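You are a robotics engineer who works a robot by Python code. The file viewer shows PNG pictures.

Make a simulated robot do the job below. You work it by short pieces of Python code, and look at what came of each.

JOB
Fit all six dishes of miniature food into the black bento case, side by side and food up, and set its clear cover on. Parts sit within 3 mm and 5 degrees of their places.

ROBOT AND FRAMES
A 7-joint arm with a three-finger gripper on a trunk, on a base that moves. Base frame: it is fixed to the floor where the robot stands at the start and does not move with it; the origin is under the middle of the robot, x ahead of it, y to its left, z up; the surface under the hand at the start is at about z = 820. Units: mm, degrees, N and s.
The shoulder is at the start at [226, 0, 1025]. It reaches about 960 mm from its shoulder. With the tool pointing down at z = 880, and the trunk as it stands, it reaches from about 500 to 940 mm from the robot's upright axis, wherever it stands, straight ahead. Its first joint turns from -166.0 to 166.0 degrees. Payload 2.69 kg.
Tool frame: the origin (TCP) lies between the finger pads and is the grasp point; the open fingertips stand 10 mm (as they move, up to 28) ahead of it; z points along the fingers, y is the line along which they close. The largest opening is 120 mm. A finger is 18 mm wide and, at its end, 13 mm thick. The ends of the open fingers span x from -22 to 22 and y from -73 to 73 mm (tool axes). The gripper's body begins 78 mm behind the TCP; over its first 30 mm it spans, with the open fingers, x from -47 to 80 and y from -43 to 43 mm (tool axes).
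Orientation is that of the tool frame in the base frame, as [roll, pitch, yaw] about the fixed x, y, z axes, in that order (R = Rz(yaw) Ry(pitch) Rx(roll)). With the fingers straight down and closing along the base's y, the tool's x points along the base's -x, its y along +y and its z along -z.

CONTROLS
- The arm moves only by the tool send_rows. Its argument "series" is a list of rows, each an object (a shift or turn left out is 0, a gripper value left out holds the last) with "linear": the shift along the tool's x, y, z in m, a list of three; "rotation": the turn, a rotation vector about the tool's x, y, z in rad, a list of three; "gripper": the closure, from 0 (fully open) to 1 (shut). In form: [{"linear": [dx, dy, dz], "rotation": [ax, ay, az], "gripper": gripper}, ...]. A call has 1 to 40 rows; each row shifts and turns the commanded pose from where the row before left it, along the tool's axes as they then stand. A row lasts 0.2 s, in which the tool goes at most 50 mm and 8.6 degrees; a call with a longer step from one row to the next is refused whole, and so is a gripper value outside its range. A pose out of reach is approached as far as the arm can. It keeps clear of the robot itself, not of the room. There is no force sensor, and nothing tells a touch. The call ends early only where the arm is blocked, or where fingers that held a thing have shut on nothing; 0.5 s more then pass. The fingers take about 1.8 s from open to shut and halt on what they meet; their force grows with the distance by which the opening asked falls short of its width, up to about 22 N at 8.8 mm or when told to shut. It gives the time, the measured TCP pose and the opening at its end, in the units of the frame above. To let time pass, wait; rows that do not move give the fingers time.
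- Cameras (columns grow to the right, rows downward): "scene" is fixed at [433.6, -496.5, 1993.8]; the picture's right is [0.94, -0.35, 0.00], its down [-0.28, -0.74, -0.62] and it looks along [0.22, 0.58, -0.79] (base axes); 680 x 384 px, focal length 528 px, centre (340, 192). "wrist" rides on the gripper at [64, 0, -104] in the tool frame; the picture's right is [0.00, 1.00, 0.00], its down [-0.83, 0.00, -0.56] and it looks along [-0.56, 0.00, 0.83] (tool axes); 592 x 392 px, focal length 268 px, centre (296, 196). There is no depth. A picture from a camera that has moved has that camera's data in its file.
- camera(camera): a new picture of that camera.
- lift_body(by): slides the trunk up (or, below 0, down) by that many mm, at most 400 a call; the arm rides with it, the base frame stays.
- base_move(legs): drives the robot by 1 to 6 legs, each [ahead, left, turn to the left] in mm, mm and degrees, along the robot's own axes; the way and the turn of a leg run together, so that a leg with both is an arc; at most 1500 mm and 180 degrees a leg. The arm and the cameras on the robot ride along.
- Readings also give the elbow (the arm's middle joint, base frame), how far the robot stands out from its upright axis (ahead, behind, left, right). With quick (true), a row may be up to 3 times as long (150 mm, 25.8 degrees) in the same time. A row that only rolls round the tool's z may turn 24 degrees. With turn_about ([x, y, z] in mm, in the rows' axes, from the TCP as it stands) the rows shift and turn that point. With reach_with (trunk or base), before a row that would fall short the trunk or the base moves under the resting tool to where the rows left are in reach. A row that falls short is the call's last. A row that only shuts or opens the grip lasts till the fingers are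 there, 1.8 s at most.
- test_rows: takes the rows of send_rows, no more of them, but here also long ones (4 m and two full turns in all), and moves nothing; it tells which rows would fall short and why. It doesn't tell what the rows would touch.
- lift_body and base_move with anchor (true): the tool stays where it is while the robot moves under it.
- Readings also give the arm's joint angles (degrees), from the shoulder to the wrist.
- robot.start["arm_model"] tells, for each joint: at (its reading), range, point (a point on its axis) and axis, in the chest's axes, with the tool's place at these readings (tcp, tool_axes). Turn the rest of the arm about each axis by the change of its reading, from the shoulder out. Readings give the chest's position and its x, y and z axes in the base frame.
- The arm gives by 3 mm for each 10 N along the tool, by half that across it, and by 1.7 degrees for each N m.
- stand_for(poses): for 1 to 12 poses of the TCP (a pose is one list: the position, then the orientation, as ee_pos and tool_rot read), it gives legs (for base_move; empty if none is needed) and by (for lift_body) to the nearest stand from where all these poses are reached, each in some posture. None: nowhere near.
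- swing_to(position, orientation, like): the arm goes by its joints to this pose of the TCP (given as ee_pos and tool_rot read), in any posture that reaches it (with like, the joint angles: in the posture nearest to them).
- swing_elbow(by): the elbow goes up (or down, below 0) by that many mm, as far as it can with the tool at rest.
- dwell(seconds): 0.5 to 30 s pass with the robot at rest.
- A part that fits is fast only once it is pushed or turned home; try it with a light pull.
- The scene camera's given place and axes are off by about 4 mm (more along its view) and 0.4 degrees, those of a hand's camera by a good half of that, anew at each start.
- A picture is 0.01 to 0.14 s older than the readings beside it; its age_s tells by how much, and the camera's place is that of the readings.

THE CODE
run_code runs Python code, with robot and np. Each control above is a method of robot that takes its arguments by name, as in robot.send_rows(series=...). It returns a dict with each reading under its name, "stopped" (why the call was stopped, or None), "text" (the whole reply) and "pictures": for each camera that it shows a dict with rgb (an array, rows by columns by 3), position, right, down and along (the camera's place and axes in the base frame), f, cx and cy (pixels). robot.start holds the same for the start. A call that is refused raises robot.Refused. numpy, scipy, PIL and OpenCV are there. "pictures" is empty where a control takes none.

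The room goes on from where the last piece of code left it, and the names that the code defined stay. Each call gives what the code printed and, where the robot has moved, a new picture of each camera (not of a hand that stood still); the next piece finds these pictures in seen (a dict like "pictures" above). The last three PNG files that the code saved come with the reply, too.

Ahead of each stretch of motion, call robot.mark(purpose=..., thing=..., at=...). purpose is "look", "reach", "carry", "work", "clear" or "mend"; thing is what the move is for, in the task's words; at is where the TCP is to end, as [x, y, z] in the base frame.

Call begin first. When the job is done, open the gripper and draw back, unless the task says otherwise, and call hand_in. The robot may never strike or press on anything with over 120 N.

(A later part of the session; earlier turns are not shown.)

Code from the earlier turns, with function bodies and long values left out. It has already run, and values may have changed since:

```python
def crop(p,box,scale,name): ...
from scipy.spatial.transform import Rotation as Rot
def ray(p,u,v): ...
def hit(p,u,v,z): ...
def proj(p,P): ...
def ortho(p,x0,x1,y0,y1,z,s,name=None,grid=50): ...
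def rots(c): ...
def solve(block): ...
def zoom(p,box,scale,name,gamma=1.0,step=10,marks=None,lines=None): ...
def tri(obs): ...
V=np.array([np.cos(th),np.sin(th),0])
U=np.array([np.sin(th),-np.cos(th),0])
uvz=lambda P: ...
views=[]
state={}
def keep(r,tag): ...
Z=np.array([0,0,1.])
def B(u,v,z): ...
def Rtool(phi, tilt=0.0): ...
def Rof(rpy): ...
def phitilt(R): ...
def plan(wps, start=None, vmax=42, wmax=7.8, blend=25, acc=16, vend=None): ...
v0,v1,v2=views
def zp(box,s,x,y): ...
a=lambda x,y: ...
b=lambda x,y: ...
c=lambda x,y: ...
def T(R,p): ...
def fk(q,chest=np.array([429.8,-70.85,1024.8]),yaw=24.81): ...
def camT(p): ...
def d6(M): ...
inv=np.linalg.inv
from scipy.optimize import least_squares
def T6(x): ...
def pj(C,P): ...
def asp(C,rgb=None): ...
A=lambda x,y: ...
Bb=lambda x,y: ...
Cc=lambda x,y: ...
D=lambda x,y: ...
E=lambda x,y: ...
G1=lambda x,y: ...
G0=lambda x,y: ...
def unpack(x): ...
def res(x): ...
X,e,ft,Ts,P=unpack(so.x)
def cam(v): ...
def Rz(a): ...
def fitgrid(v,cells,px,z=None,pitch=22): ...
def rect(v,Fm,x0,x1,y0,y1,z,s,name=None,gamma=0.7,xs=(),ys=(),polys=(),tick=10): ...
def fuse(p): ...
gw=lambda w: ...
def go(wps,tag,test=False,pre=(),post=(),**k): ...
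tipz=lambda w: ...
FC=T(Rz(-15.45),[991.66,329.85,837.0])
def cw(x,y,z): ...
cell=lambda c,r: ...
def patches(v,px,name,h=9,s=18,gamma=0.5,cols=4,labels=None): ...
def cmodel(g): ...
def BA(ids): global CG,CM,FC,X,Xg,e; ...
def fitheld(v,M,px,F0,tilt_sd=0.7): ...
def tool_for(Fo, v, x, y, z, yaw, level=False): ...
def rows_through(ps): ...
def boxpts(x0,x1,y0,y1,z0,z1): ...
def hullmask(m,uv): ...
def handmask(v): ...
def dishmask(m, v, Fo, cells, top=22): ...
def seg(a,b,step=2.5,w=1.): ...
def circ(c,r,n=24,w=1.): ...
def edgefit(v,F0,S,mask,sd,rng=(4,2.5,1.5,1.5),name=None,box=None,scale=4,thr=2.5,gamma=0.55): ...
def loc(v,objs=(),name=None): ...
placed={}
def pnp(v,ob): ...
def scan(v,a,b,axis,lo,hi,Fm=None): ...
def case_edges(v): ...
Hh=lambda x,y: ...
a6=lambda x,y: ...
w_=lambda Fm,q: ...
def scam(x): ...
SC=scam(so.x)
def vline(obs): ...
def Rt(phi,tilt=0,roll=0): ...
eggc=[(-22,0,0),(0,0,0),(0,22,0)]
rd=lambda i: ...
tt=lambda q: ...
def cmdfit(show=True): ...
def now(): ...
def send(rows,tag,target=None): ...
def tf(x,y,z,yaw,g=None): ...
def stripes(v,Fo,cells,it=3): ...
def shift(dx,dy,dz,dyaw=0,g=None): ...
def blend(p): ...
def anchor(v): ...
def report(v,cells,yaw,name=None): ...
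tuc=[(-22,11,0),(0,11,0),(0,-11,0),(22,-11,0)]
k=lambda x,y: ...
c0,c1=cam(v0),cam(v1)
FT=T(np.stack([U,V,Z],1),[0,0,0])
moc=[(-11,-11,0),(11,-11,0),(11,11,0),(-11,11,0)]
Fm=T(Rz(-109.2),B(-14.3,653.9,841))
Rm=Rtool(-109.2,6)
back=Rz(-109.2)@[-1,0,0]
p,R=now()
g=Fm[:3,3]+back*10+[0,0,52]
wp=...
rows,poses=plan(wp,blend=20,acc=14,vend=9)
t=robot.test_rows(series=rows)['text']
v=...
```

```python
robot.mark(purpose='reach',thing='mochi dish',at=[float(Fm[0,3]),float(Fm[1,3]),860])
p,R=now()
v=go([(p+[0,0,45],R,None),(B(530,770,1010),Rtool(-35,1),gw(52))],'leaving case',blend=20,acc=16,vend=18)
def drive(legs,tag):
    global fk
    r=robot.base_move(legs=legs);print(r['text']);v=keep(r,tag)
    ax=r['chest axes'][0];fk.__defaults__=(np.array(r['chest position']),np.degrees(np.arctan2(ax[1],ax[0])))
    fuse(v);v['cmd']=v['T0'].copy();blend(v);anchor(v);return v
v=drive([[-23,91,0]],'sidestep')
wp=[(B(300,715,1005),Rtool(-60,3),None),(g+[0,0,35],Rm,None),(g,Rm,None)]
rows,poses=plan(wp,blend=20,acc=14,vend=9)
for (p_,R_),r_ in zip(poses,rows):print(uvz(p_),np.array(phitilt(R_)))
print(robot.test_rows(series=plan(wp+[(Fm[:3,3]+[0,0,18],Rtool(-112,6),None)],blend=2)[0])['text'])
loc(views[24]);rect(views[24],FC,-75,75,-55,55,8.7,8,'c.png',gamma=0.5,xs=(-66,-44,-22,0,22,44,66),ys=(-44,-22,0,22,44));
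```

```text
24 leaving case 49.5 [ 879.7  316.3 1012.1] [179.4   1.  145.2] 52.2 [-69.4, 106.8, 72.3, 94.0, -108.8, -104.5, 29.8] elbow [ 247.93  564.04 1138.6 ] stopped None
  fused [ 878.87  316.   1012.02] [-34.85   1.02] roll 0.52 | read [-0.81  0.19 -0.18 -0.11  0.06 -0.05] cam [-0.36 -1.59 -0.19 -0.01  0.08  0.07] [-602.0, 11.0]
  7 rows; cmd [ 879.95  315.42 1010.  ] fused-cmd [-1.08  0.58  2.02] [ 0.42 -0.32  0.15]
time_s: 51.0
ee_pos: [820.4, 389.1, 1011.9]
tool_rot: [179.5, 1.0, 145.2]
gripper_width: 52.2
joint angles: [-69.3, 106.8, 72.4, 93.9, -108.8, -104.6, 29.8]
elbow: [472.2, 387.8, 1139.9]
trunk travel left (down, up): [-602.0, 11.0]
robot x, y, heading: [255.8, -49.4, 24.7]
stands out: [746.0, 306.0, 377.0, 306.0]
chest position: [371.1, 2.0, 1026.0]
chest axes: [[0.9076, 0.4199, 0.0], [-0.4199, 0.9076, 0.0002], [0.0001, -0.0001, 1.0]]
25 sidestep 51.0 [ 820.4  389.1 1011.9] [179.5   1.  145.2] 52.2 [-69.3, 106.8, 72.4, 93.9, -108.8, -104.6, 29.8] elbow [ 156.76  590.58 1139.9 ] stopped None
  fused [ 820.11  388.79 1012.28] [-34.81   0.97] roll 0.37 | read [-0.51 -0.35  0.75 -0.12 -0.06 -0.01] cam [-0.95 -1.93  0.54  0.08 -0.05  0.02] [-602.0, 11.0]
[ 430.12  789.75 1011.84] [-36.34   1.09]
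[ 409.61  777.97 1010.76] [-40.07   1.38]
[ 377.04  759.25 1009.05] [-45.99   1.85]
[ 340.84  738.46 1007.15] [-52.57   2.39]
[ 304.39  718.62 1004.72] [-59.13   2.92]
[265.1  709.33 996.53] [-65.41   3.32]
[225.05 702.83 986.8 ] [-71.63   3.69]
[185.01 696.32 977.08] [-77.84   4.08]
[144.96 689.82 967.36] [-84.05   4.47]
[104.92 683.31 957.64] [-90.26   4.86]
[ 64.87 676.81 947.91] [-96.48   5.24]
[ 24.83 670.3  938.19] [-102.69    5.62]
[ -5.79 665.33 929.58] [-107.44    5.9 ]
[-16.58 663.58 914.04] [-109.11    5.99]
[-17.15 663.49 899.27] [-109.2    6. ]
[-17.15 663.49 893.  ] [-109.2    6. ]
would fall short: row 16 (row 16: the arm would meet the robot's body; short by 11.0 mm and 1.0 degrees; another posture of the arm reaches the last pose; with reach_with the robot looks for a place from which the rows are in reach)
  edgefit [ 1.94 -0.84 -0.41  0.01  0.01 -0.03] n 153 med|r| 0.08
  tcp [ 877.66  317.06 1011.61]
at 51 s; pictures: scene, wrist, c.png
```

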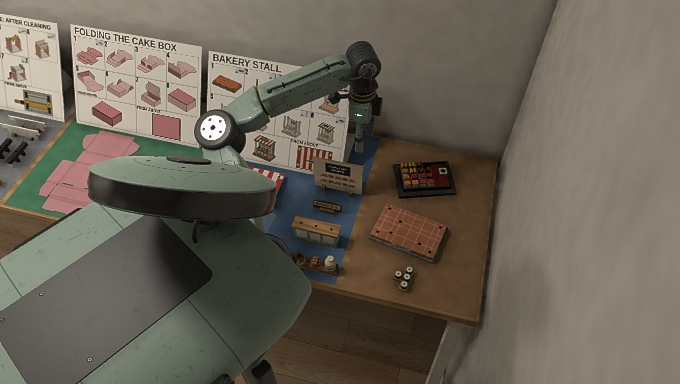

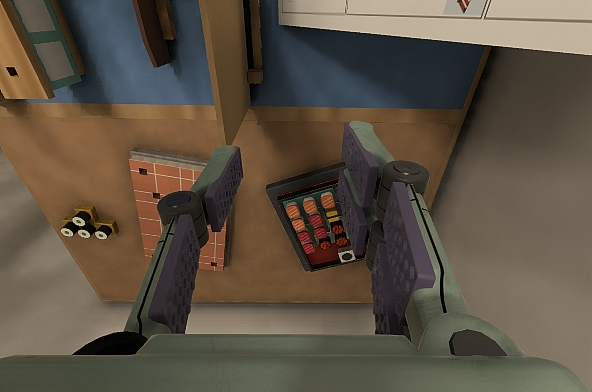

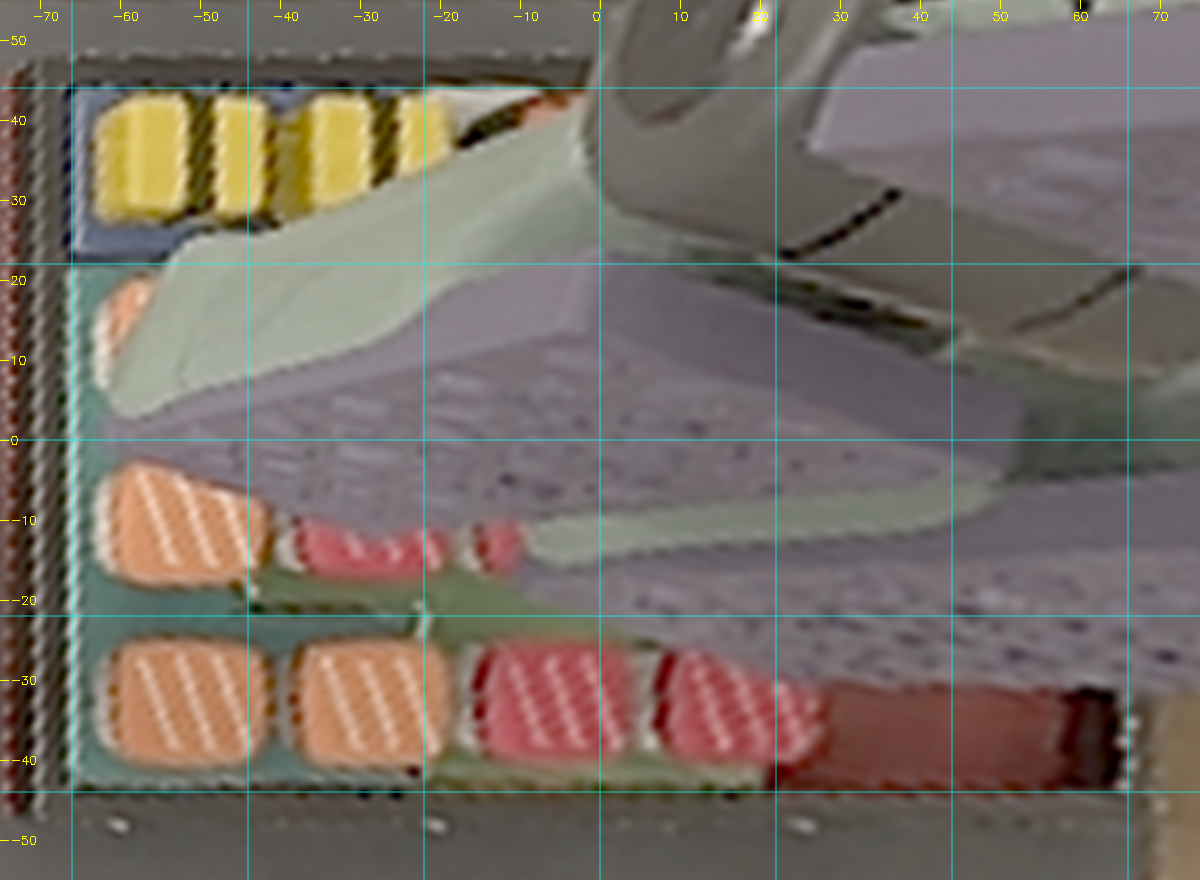

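```python
for nm,w_p in {'pre':wp,'final':wp+[(Fm[:3,3]+[0,0,18],Rm,None)],'final-105':wp[:1]+[(g+[0,0,35],Rtool(-104,6),None),(Fm[:3,3]+[0,0,18],Rtool(-104,6),None)],'final-90':wp[:1]+[(g+[0,0,35],Rtool(-90,6),None),(Fm[:3,3]+[0,0,18],Rtool(-90,6),None)],
  'tilt8':wp[:1]+[(g+[0,0,35],Rtool(-109.2,8),None),(Fm[:3,3]+[0,0,18],Rtool(-109.2,8),None)]}.items():
    rr=plan(w_p,blend=10,acc=14,vend=9)[0];print(nm,len(rr),robot.test_rows(series=rr)['text'])
rpy=lambda R:[float(a) for a in Rot.from_matrix(R).as_euler('xyz',degrees=True)]
def ik(Tt,q0,ez=None):
    def f(q):
        r=list(d6(inv(Tt)@fk(q)))+list((q-q0)*1e-3)
        return r
    return least_squares(f,np.array(q0,float)).x
q=np.array(state['joint angles'])
for p_,R_ in plan(wp+[(Fm[:3,3]+[0,0,18],Rm,None)],blend=10,acc=14,vend=9)[1]:
    q=ik(T(R_,p_),q);print(uvz(p_),q)
```

```text
pre 16 every row is in reach
final 17 would fall short: row 17 (row 17: the arm would meet the robot's body; short by 6.0 mm and 0.0 degrees; another posture of the arm reaches the last pose; with reach_with the robot looks for a place from which the rows are in reach)
final-105 17 would fall short: row 16, 17 (row 16: the arm would meet the robot's body; short by 6.0 mm and 0.0 degrees; another posture of the arm reaches the last pose; with reach_with the robot looks for a place from which the rows are in reach)
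final-90 17 would fall short: row 16, 17 (row 16: the arm would meet the robot's body; short by 13.0 mm and 0.0 degrees; another posture of the arm reaches the last pose; with reach_with the robot looks for a place from which the rows are in reach)
tilt8 17 every row is in reach
[ 430.21  789.8  1011.84] [ -70.85  106.34   71.7    95.41 -109.   -104.76   31.25]
[ 409.91  778.14 1010.78] [ -74.45  105.2    70.08   98.41 -109.36 -105.41   35.26]
[ 377.67  759.61 1009.08] [ -79.95  103.19   67.59  102.62 -109.86 -106.76   42.04]
[ 341.84  739.03 1007.2 ] [ -85.77  100.71   64.98  106.52 -110.34 -108.68   50.14]
[ 305.99  718.56 1005.26] [ -91.3    98.07   62.58  109.61 -110.68 -111.     58.85]
[267.02 709.64 996.99] [ -95.84   95.22   61.74  110.29 -109.27 -113.23   69.36]
[227.38 703.2  987.37] [ -99.89   92.61   61.49  109.88 -107.2  -115.33   80.68]
[187.74 696.77 977.75] [-103.6    90.39   61.54  108.74 -104.8  -117.23   92.51]
[148.11 690.33 968.12] [-106.97   88.61   61.87  106.89 -102.09 -118.78  104.8 ]
[108.47 683.89 958.5 ] [-109.97   87.35   62.5   104.36  -99.14 -119.86  117.47]
[ 68.84 677.45 948.88] [-112.57   86.59   63.41  101.17  -96.06 -120.37  130.42]
[ 29.2  671.01 939.25] [-114.73   86.32   64.59   97.33  -92.96 -120.28  143.54]
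[-10.16 664.62 929.41] [-116.4    86.45   66.01   92.87  -89.94 -119.58  156.63]
[-17.14 663.48 902.21] [-117.42   84.36   68.12   93.4   -87.59 -117.7   159.09]
[-15.98 659.57 879.09] [-118.66   82.28   69.8    95.25  -86.   -116.29  159.05]
[-14.79 655.55 864.86] [-119.65   80.96   70.86   96.61  -85.03 -115.47  158.99]
[-14.3 653.9 859. ] [-120.06   80.43   71.31   97.14  -84.61 -115.13  158.98]
at 51 s; pictures: scene, wrist
```

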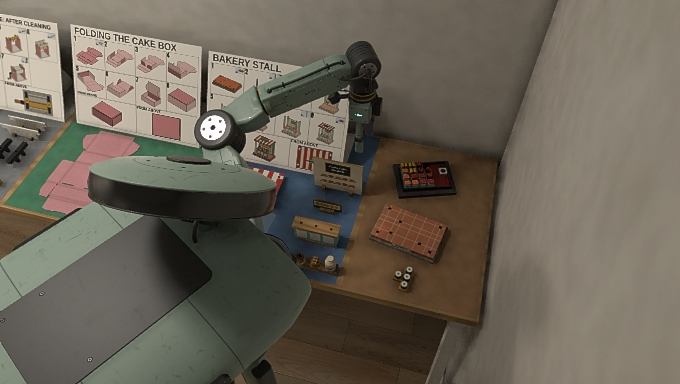

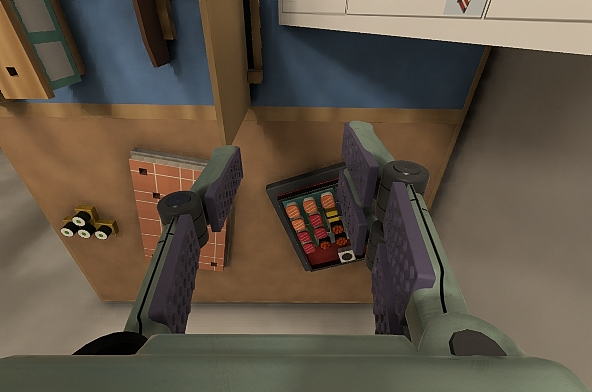

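```python
Rm=Rtool(-109.2,8);g=Fm[:3,3]+back*12+[0,0,52]
wp=[(B(300,715,1005),Rtool(-60,3),None),(g+[0,0,35],Rm,None),(g,Rm,None)]
t=robot.test_rows(series=plan(wp+[(Fm[:3,3]+back*3+[0,0,17],Rm,None)],blend=20,acc=14,vend=9)[0])['text'];print(t)
if t.startswith('every'):
    robot.mark(purpose='reach',thing='mochi dish',at=[float(Fm[0,3]),float(Fm[1,3]),860])
    v=go(wp,'above mochi',blend=20,acc=14,vend=8)
    rect(v,Fm,-35,35,-35,35,0,14,'a.png',xs=(-11,11),ys=(11,-11));
    post=[pj(v['C'],[B(u,v_,z) for u,v_ in[(-8.5,594),(6,594),(6,608.5),(-8.5,608.5),(-8.5,594)]]) for z in(829,870,900)]
    zoom(v,(200,100,380,340),4.6,'b.png',gamma=.7,marks=pj(inv(Fm)@v['C'],moc),lines=post);
```

```text
every row is in reach
26 above mochi 55.0 [373.7 551.2 892.5] [-179.9    8.    70.7] 52.2 [-119.7, 99.9, 84.9, 91.4, -102.6, -102.5, 161.2] elbow [  -3.6   338.68 1089.3 ] stopped None
  fused [373.5  550.6  893.01] [-109.32    8.1 ] roll -0.09 | read [-0.18 -0.67  1.61  0.02  0.13 -0.01] cam [-2.33 -1.44  2.33  0.01  0.   -0.01] [-602.0, 11.0]
  17 rows; cmd [374.29 550.44 893.  ] fused-cmd [-0.79  0.16  0.01] [-0.06  0.11 -0.12]
at 55 s; pictures: scene, wrist, a.png, b.png
```

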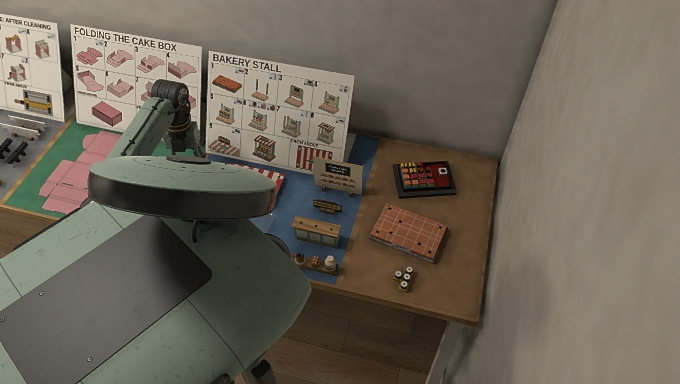

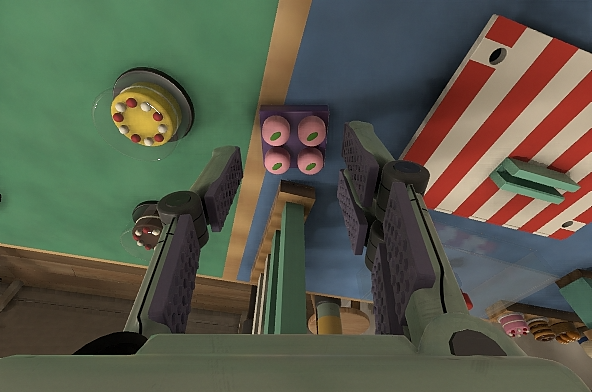

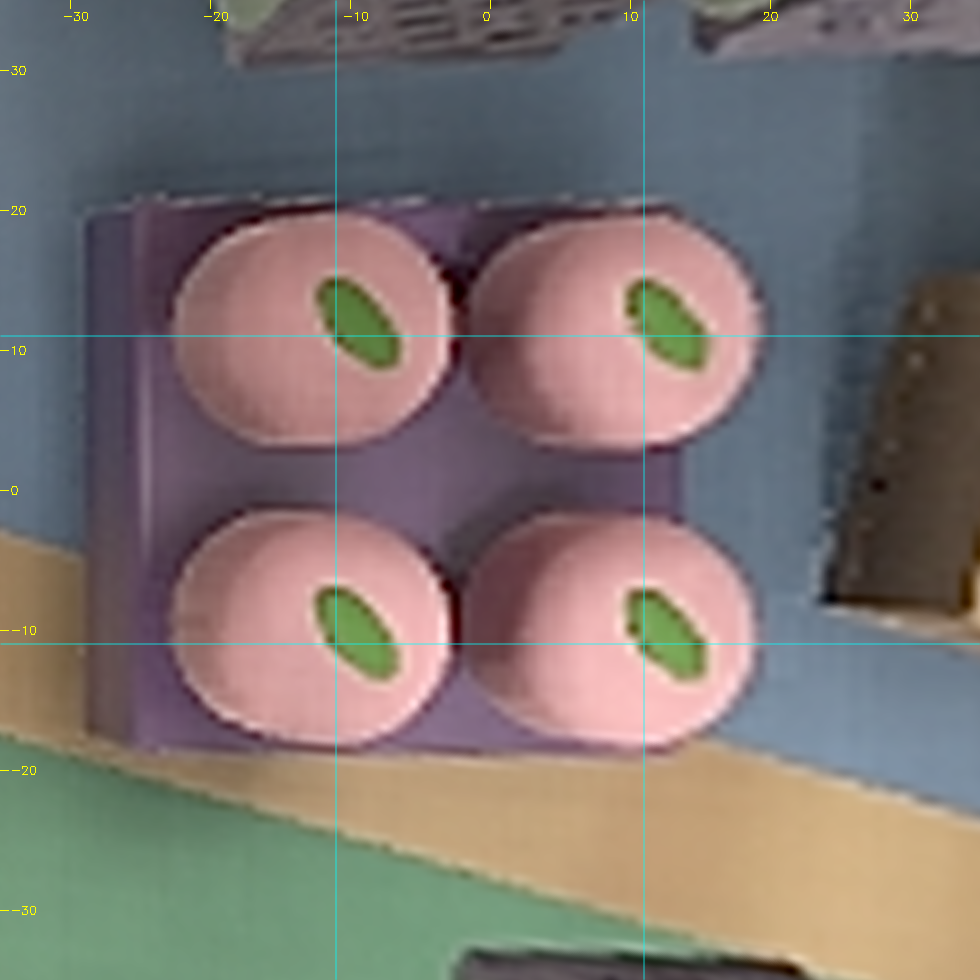

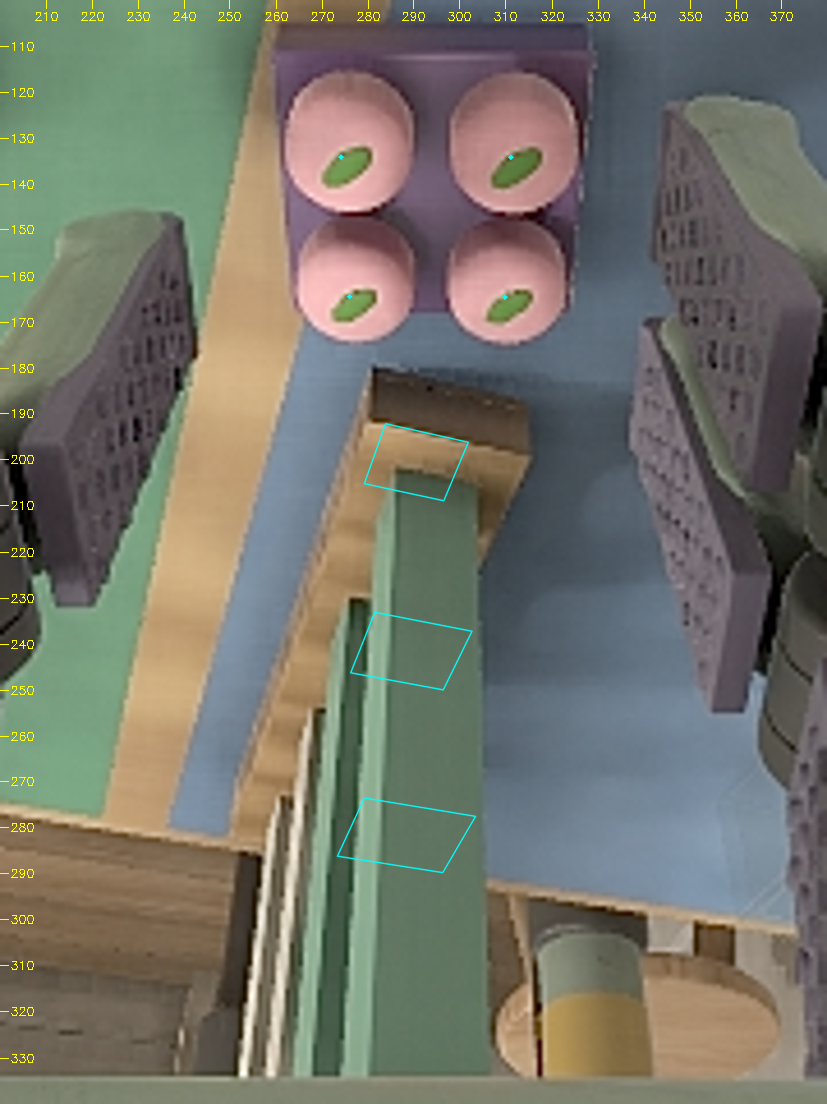

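```python
v26=views[26];anchor(v26);k=lambda x,y:zp((200,100),4.6,x,y)
mo=fitgrid(v26,[(-.5,-.5),(.5,-.5),(.5,.5),(-.5,.5)],[k(347,167),k(354,305),k(509,305),k(517,167)]);print(mo)
Fm=T(Rz(mo[0][3]),mo[0][:3])
rect(v26,Fm,-35,35,-35,35,-12.5,14,'a.png',xs=(-21.3,21.3),ys=(21.3,-21.3));
print('post foot',[(inv(Fm)@np.r_[hit(cam(v26),*k(*q),z),1])[:2] for z in(831,835) for q in[(395,468),(478,482)]],'rack',[(inv(Fm)@np.r_[hit(cam(v26),*k(*q),z),1])[:2] for q,z in[((374,368),819),((371,418),831),((371,418),835)]])
for tl in(6,7,8):
    Rm=Rtool(mo[0][3],tl);g=Fm[:3,3].copy();g[2]=835.2;g=g-Rm[:,2]*(27.8-2.9)
    print(tl,g,robot.test_rows(series=plan([(g+[0,0,15]+back*2,Rm,None),(g,Rm,None)],vmax=16,acc=10,vend=6,blend=4)[0])['text'])
```

```text
(array([ 370.6 ,  537.76,  841.34, -109.4 ]), array([ 0.02, -0.15,  0.08, -0.02,  0.08,  0.15, -0.17,  0.04,  0.  ]))
post foot [array([52.27, -6.43]), array([55.47,  7.79]), array([48.54, -6.23]), array([51.66,  7.63])] rack [array([ 40.09, -10.15]), array([ 41.06, -10.14]), array([37.62, -9.84])]
6 [371.46 540.22 859.96] would fall short: row 2, 3 (row 2: the arm would meet the robot's body; short by 5.0 mm and 0.0 degrees; another posture of the arm reaches the last pose; with reach_with the robot looks for a place from which the rows are in reach)
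7 [371.61 540.63 859.91] would fall short: row 3 (row 3: the arm would meet the robot's body; short by 8.0 mm and 0.0 degrees; another posture of the arm reaches the last pose; with reach_with the robot looks for a place from which the rows are in reach)
8 [371.75 541.03 859.86] every row is in reach
at 55 s; pictures: scene, wrist, a.png
```

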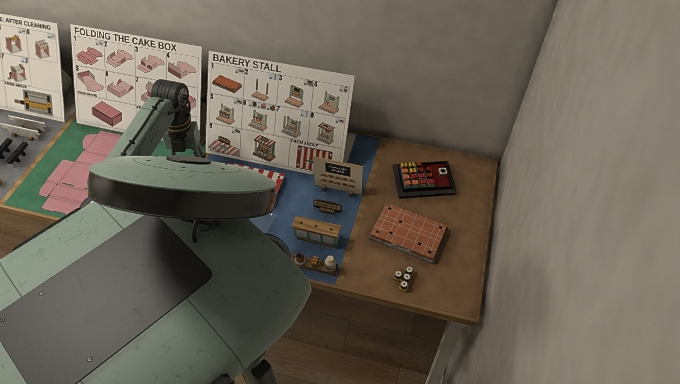

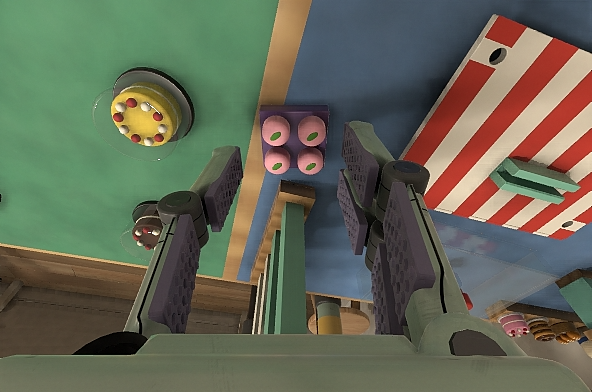

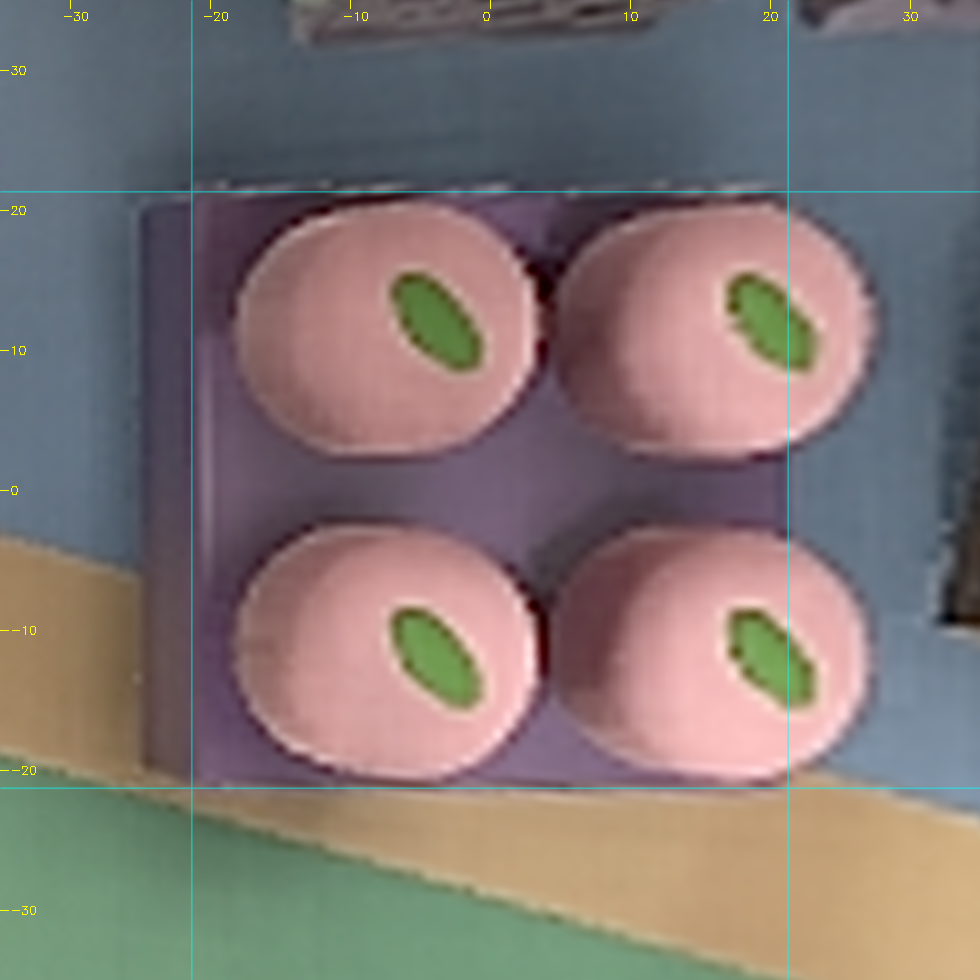

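```python
g=g+[0,0,0.6]
robot.mark(purpose='reach',thing='mochi dish',at=[float(a) for a in g])
v=go([(g+[0,0,15]+back*2,Rm,None),(g,Rm,None)],'at mochi',vmax=16,acc=10,vend=6,blend=4)
if np.linalg.norm(v['T0'][:3,3]-g)<1.6 and not state['stopped']:
    v=send([{'gripper':gw(31)}],'grip mochi')
zoom(v,(200,90,380,260),6.5,'a.png',gamma=.7,marks=pj(inv(Fm)@v['C'],moc));
```

```text
27 at mochi 56.8 [371.5 542.9 859.6] [179.9   7.9  70.7] 52.2 [-119.6, 85.1, 75.5, 94.8, -89.1, -112.2, 159.2] elbow [  -7.49  340.31 1003.6 ] stopped None
  fused [371.88 542.36 860.25] [-109.35    7.87] roll 0.05 | read [ 0.21 -0.78  1.04 -0.09 -0.01 -0.08] cam [-0.86 -0.18  0.6  -0.02  0.06 -0.02] [-602.0, 11.0]
  4 rows; cmd [371.75 541.03 860.46] fused-cmd [ 0.13  1.32 -0.2 ] [ 0.11 -0.09  0.05]
28 grip mochi 58.0 [371.4 542.9 859.7] [179.9   7.9  70.7] 39.0 [-119.6, 85.1, 75.6, 94.7, -89.1, -112.2, 159.2] elbow [ -11.49  338.17 1004.7 ] stopped None
  fused [371.61 542.37 860.  ] [-109.31    7.92] roll 0.04 | read [ 0.2  -0.39  0.27 -0.08  0.1   0.01] cam [-0.86  0.18 -0.07 -0.    0.17  0.06] [-602.0, 11.0]
  1 rows; cmd [371.75 541.03 860.46] fused-cmd [-0.14  1.34 -0.46] [ 0.07 -0.06  0.09]
at 58 s; pictures: scene, wrist, a.png
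```

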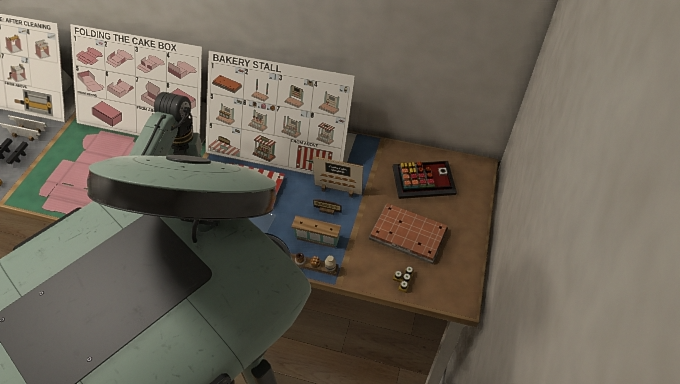

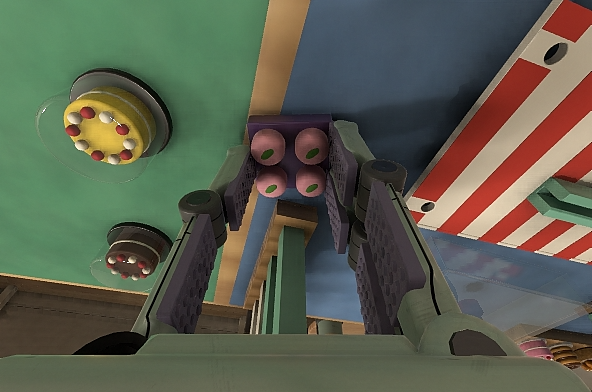

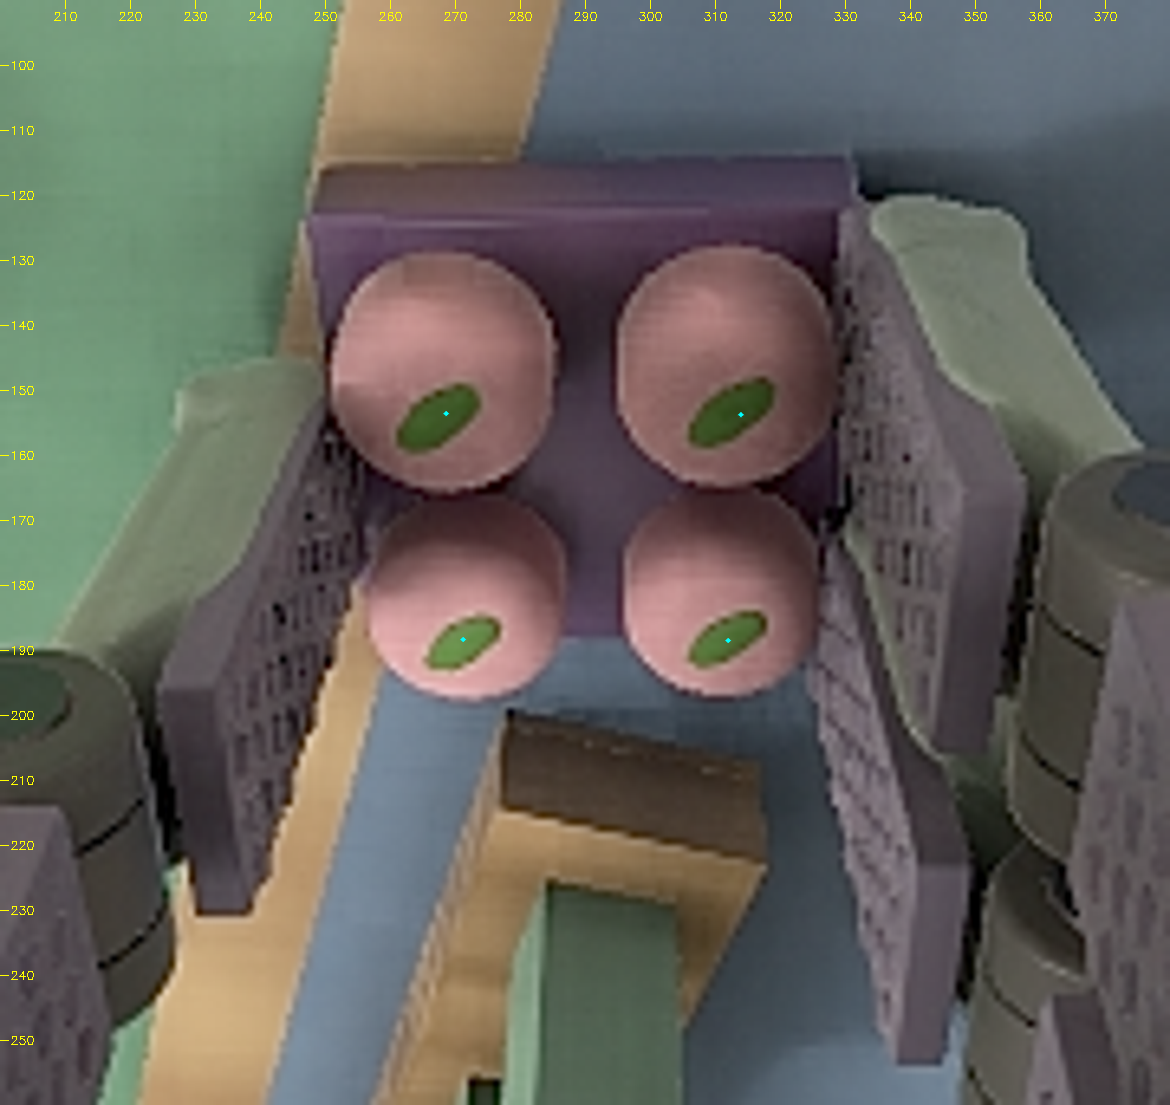

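```python
v28=views[28];k=lambda x,y:zp((200,90),6.5,x,y)
Fo=fitheld(v28,moc,[k(438,418),k(463,643),k(728,639),k(731,412)],Fm,0.5);inhand=inv(v28['T'])@Fo;print(inhand[:3,3],d6(inv(Fm)@Fo))
anchor(v28);p,R=now()
wp=[(p+[0,0,35]+back*8,R,None),(p+[0,0,80]+back*16+15*U,R,None),(B(505,675,950),Rtool(-42,8),None),tf(44.6,-22.3,66,0),tf(44.6,-22.3,36,0)]
rows,poses=plan(wp,blend=16,acc=13,vend=7)
for (p_,R_),r_ in zip(poses,rows):print(uvz(p_),np.array(phitilt(R_)))
t=robot.test_rows(series=rows)['text'];print(t)
```

```text
res [-0.06  0.02  0.02  0.03 -0.06 -0.08  0.09  0.03  0.05 -0.06]
[-1.73 -0.04 19.4 ] [ 0.19 -0.37 -0.14  0.1  -0.11  1.69]
[-15.38 658.78 868.81] [-109.32    7.92]
[-16.15 663.27 889.7 ] [-109.32    7.92]
[ -9.5  669.13 922.04] [-109.32    7.92]
[ 17.21 672.34 940.6 ] [-106.47    7.93]
[ 58.12 672.57 941.39] [-101.06    7.94]
[ 99.02 672.79 942.18] [-95.66   7.94]
[139.93 673.01 942.96] [-90.25   7.95]
[180.83 673.23 943.75] [-84.84   7.96]
[221.74 673.46 944.54] [-79.44   7.96]
[262.64 673.68 945.33] [-74.03   7.97]
[303.55 673.9  946.12] [-68.62   7.98]
[344.45 674.13 946.91] [-63.22   7.98]
[385.36 674.35 947.69] [-57.81   7.99]
[426.26 674.57 948.48] [-52.41   7.99]
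[467.17 674.79 949.27] [-47.   8.]
[506.18 679.19 949.22] [-41.73   8.  ]
[534.66 706.88 944.51] [-37.19   7.97]
[562.26 736.54 939.41] [-32.72   7.93]
[589.85 766.2  934.3 ] [-28.25   7.9 ]
[616.06 794.37 929.45] [-24.     7.87]
[637.68 817.6  925.45] [-20.49   7.84]
[653.3  834.39 920.49] [-17.96   7.82]
[657.85 839.28 907.98] [-17.22   7.81]
[657.94 839.38 896.48] [-17.21   7.81]
[657.94 839.38 891.7 ] [-17.21   7.81]
every row is in reach
at 58 s; pictures: scene, wrist
```

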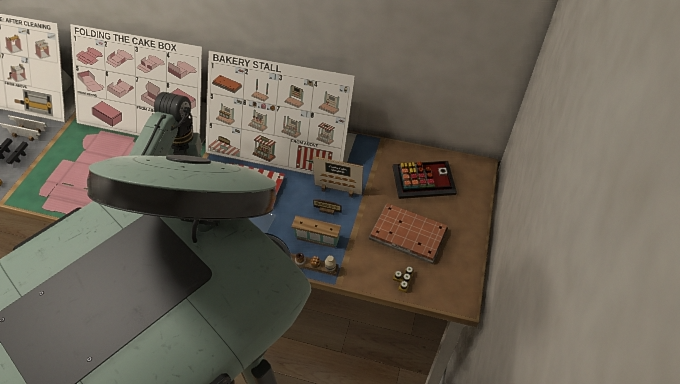

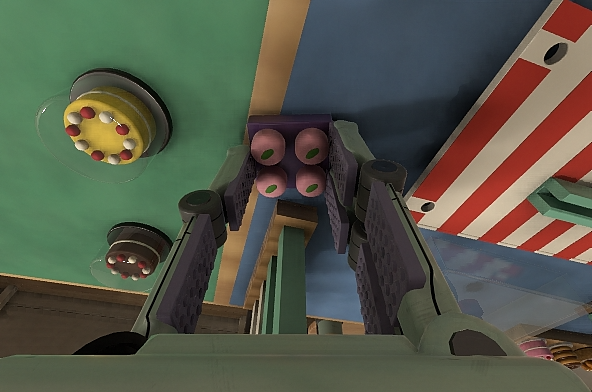

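```python
robot.mark(purpose='carry',thing='mochi dish',at=[float(a) for a in tf(44,-22,21.5,0)[0]])
v=send(rows,'mochi over case')
report(v,moc,0,'c.png')
zoom(v,(190,0,480,230),4.8,'a.png',gamma=.6,step=20,marks=list(pj(inv(inhand)@X,moc))+list(np.concatenate([pj(inv(Fo_)@v['C'],c_) for Fo_,c_ in placed.values()])));
zb=(inv(FC)@v['T']@inhand)[2,3]-12.5
rect(v,FC,5,85,-55,15,zb,13,'b.png',gamma=0.6,xs=(22,66),ys=(0,-44));
```

```text
29 mochi over case 63.2 [1024.8  297.7  891.2] [-179.9    8.   162.7] 38.5 [-41.2, 103.1, 91.2, 78.2, -103.9, -83.7, 5.2] elbow [ 315.52  658.26 1108.8 ] stopped None
  fused [1025.07  297.26  890.76] [-17.37   7.9 ] roll -0.14 | read [ 1.04 -0.29 -0.23 -0.04 -0.15 -0.06] cam [ 1.34 -1.58  0.86  0.04 -0.06 -0.  ] [-602.0, 11.0]
  25 rows; cmd [1024.32  297.    891.7 ] fused-cmd [ 0.76  0.26 -0.94] [-0.09 -0.06 -0.15]
  edgefit [ 0.   -0.88 -0.27 -0.05 -0.    0.05] n 102 med|r| 0.16
  tcp [1024.97  297.93  891.39]
vis-cmd [ 0.65  0.93 -0.31] held [ 45.   -21.25  35.69  -0.02  -0.07  -0.19]
at 63 s; pictures: scene, wrist, c.png, a.png, b.png
```

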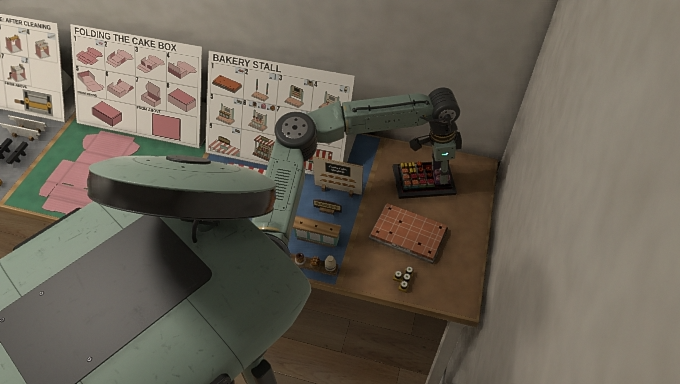

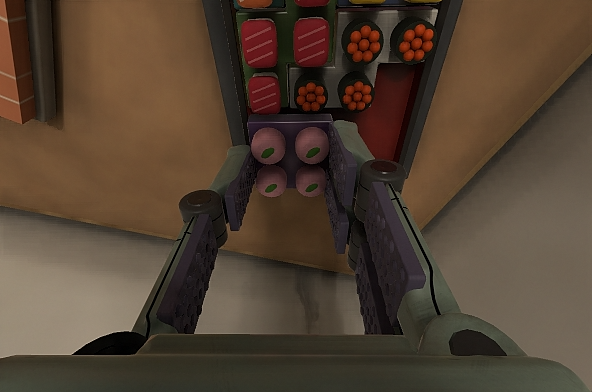

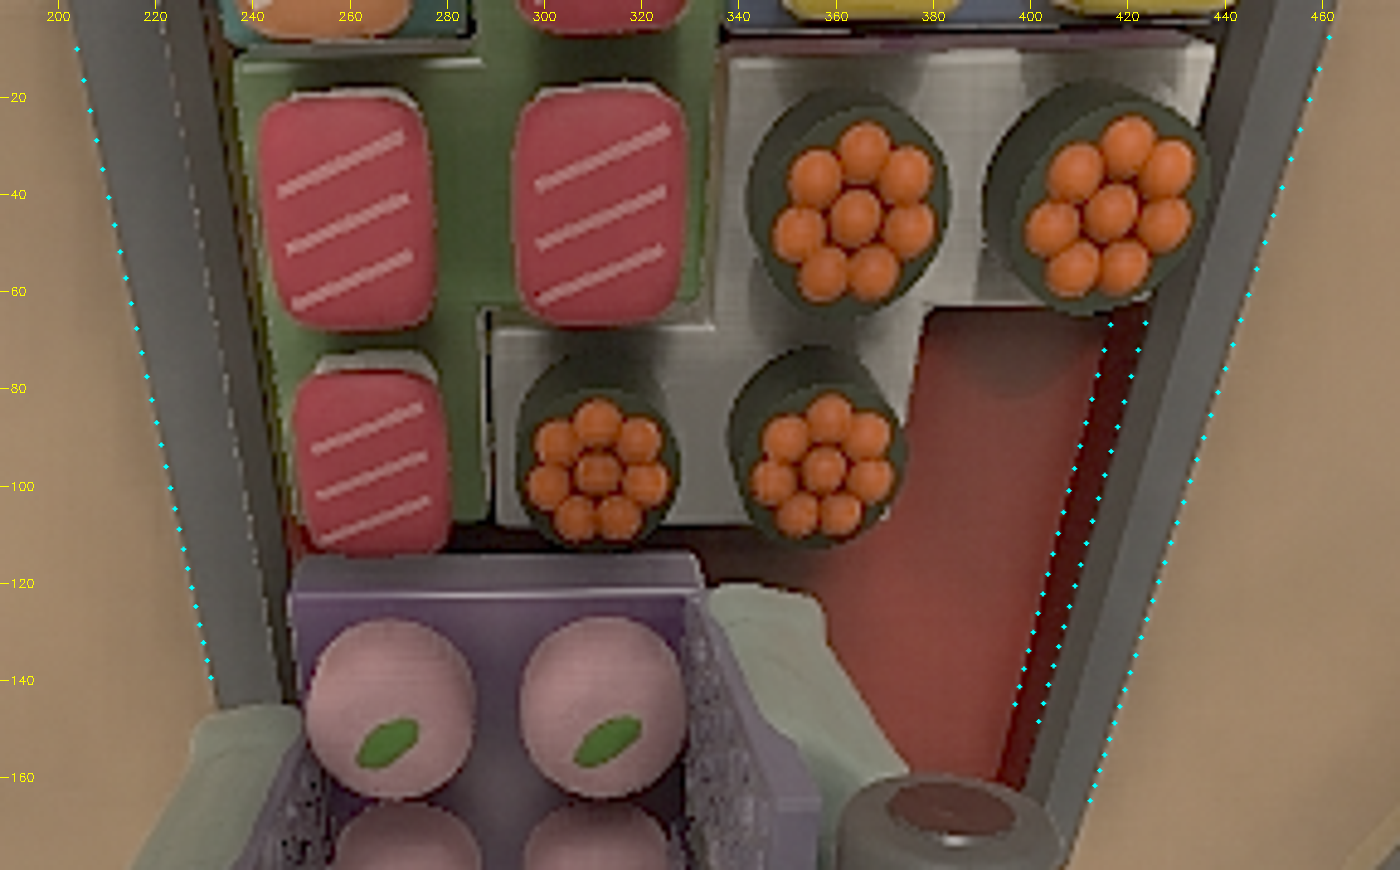

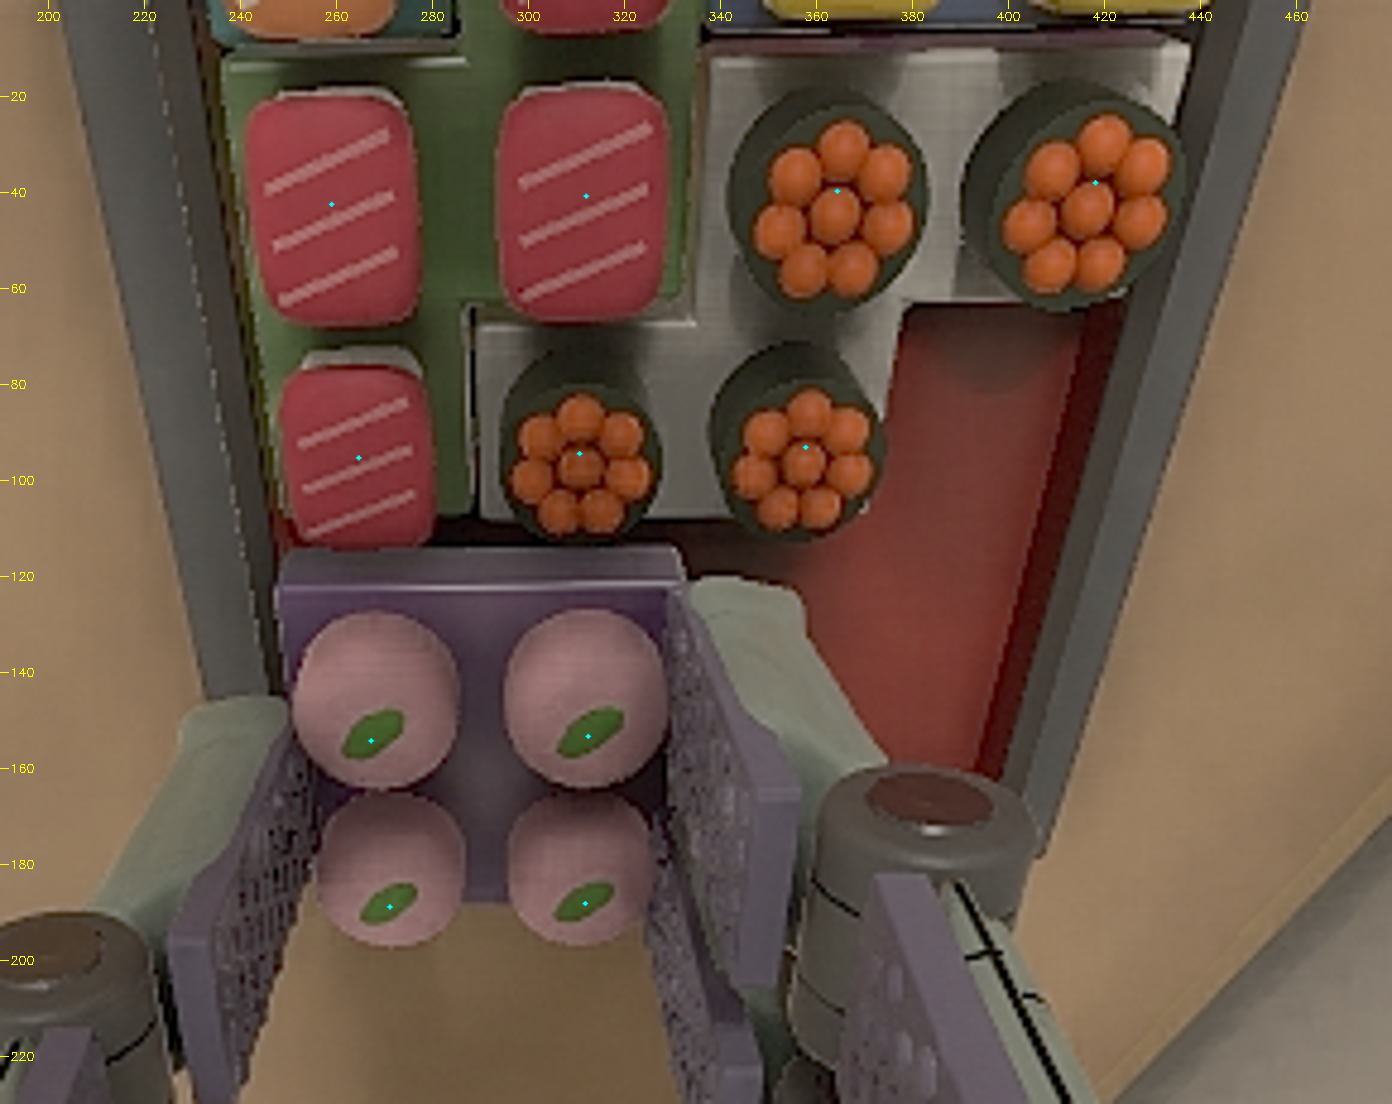

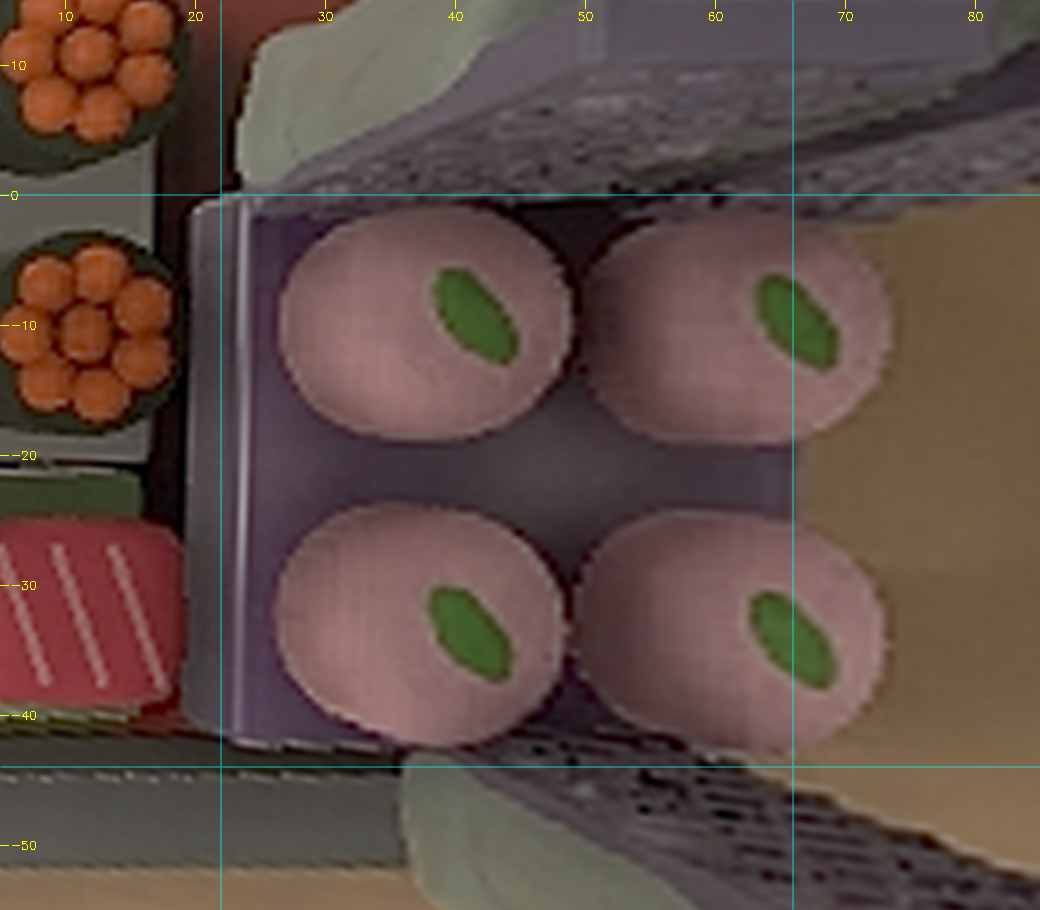

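```python
v23=views[23];v29=views[29];k=lambda x,y:zp((170,10),4.2,x,y)
tocase=lambda v,q,z:(inv(FC)@np.r_[hit(cam(v),*q,FC[2,3]+z),1])[:3]
LM={n:tocase(v23,k(*q),z) for n,q,z in[('t11',(605,465),21.2),('t21',(597,634),21.2),('t20',(426,633),21.2),('t30',(432,776),21.2),('r31',(589,777),20.8)]};print(LM)
def locpts(v,ob,edges=True):
    P=np.array([LM[n] for n in ob]);px=np.array(list(ob.values()));C0=v['C']
    so=least_squares(lambda x:np.r_[((pj(inv(FC@T6(x))@C0,P)-px)/.35).ravel(),x/[2,.4,.5,.08,.08,.15]],np.zeros(6))
    v['C']=FC@inv(FC@T6(so.x))@C0;v['T']=v['C']@inv(X);print(so.x,so.fun[:-6]*.35,v['T'][:3,3])
k=lambda x,y:zp((190,0),4.8,x,y)
locpts(v29,dict(t20=k(333,221),t21=k(584,215),t30=k(357,470),r31=k(581,467)))
for n,q in dict(r32=(805,463),r22=(836,214),r23=(1088,209)).items():LM[n]=tocase(v29,k(*q),20.8);print(n,LM[n])
Fo=fitheld(v29,moc,[k(373,733),k(389,904),k(584,901),k(591,731)],v29['T']@inhand,0.7);inhand=inv(v29['T'])@Fo;print(inhand[:3,3],'held',d6(inv(FC)@Fo))
zb=(inv(FC)@Fo)[2,3]-12.5
rect(v29,FC,5,85,-55,15,zb,13,'b.png',gamma=0.6,xs=(22,66),ys=(0,-44));
rect(v29,FC,-30,70,-55,55,8.7,10,'a.png',gamma=0.5,xs=(-22,0,22,66),ys=(0,-44,-22,22,44));
rect(v29,FC,5,85,-55,15,zb-9,13,'c.png',gamma=0.6,xs=(22,66),ys=(0,-44));
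```

```text
{'t11': array([-33.2 , -10.05,  21.2 ]), 't21': array([-11.25, -10.18,  21.2 ]), 't20': array([-11.37, -32.12,  21.2 ]), 't30': array([ 10.57, -32.32,  21.2 ]), 'r31': array([ 10.98, -10.46,  20.8 ])}
[ 1.37 -0.22  0.06  0.    0.    0.01] [ 0.01  0.03  0.18 -0.1   0.14  0.08 -0.28 -0.03] [1023.7   298.51  891.33]
r32 [11.22 11.67 20.8 ]
r22 [-10.59  11.68  20.8 ]
r23 [-10.35  33.47  20.8 ]
res [-0.06  0.13 -0.12 -0.23  0.19  0.   -0.    0.07 -0.11 -0.24]
[-0.97  0.04 19.04] held [ 42.83 -20.93  35.88  -0.33  -0.76  -1.06]
at 63 s; pictures: b.png, a.png, c.png
```

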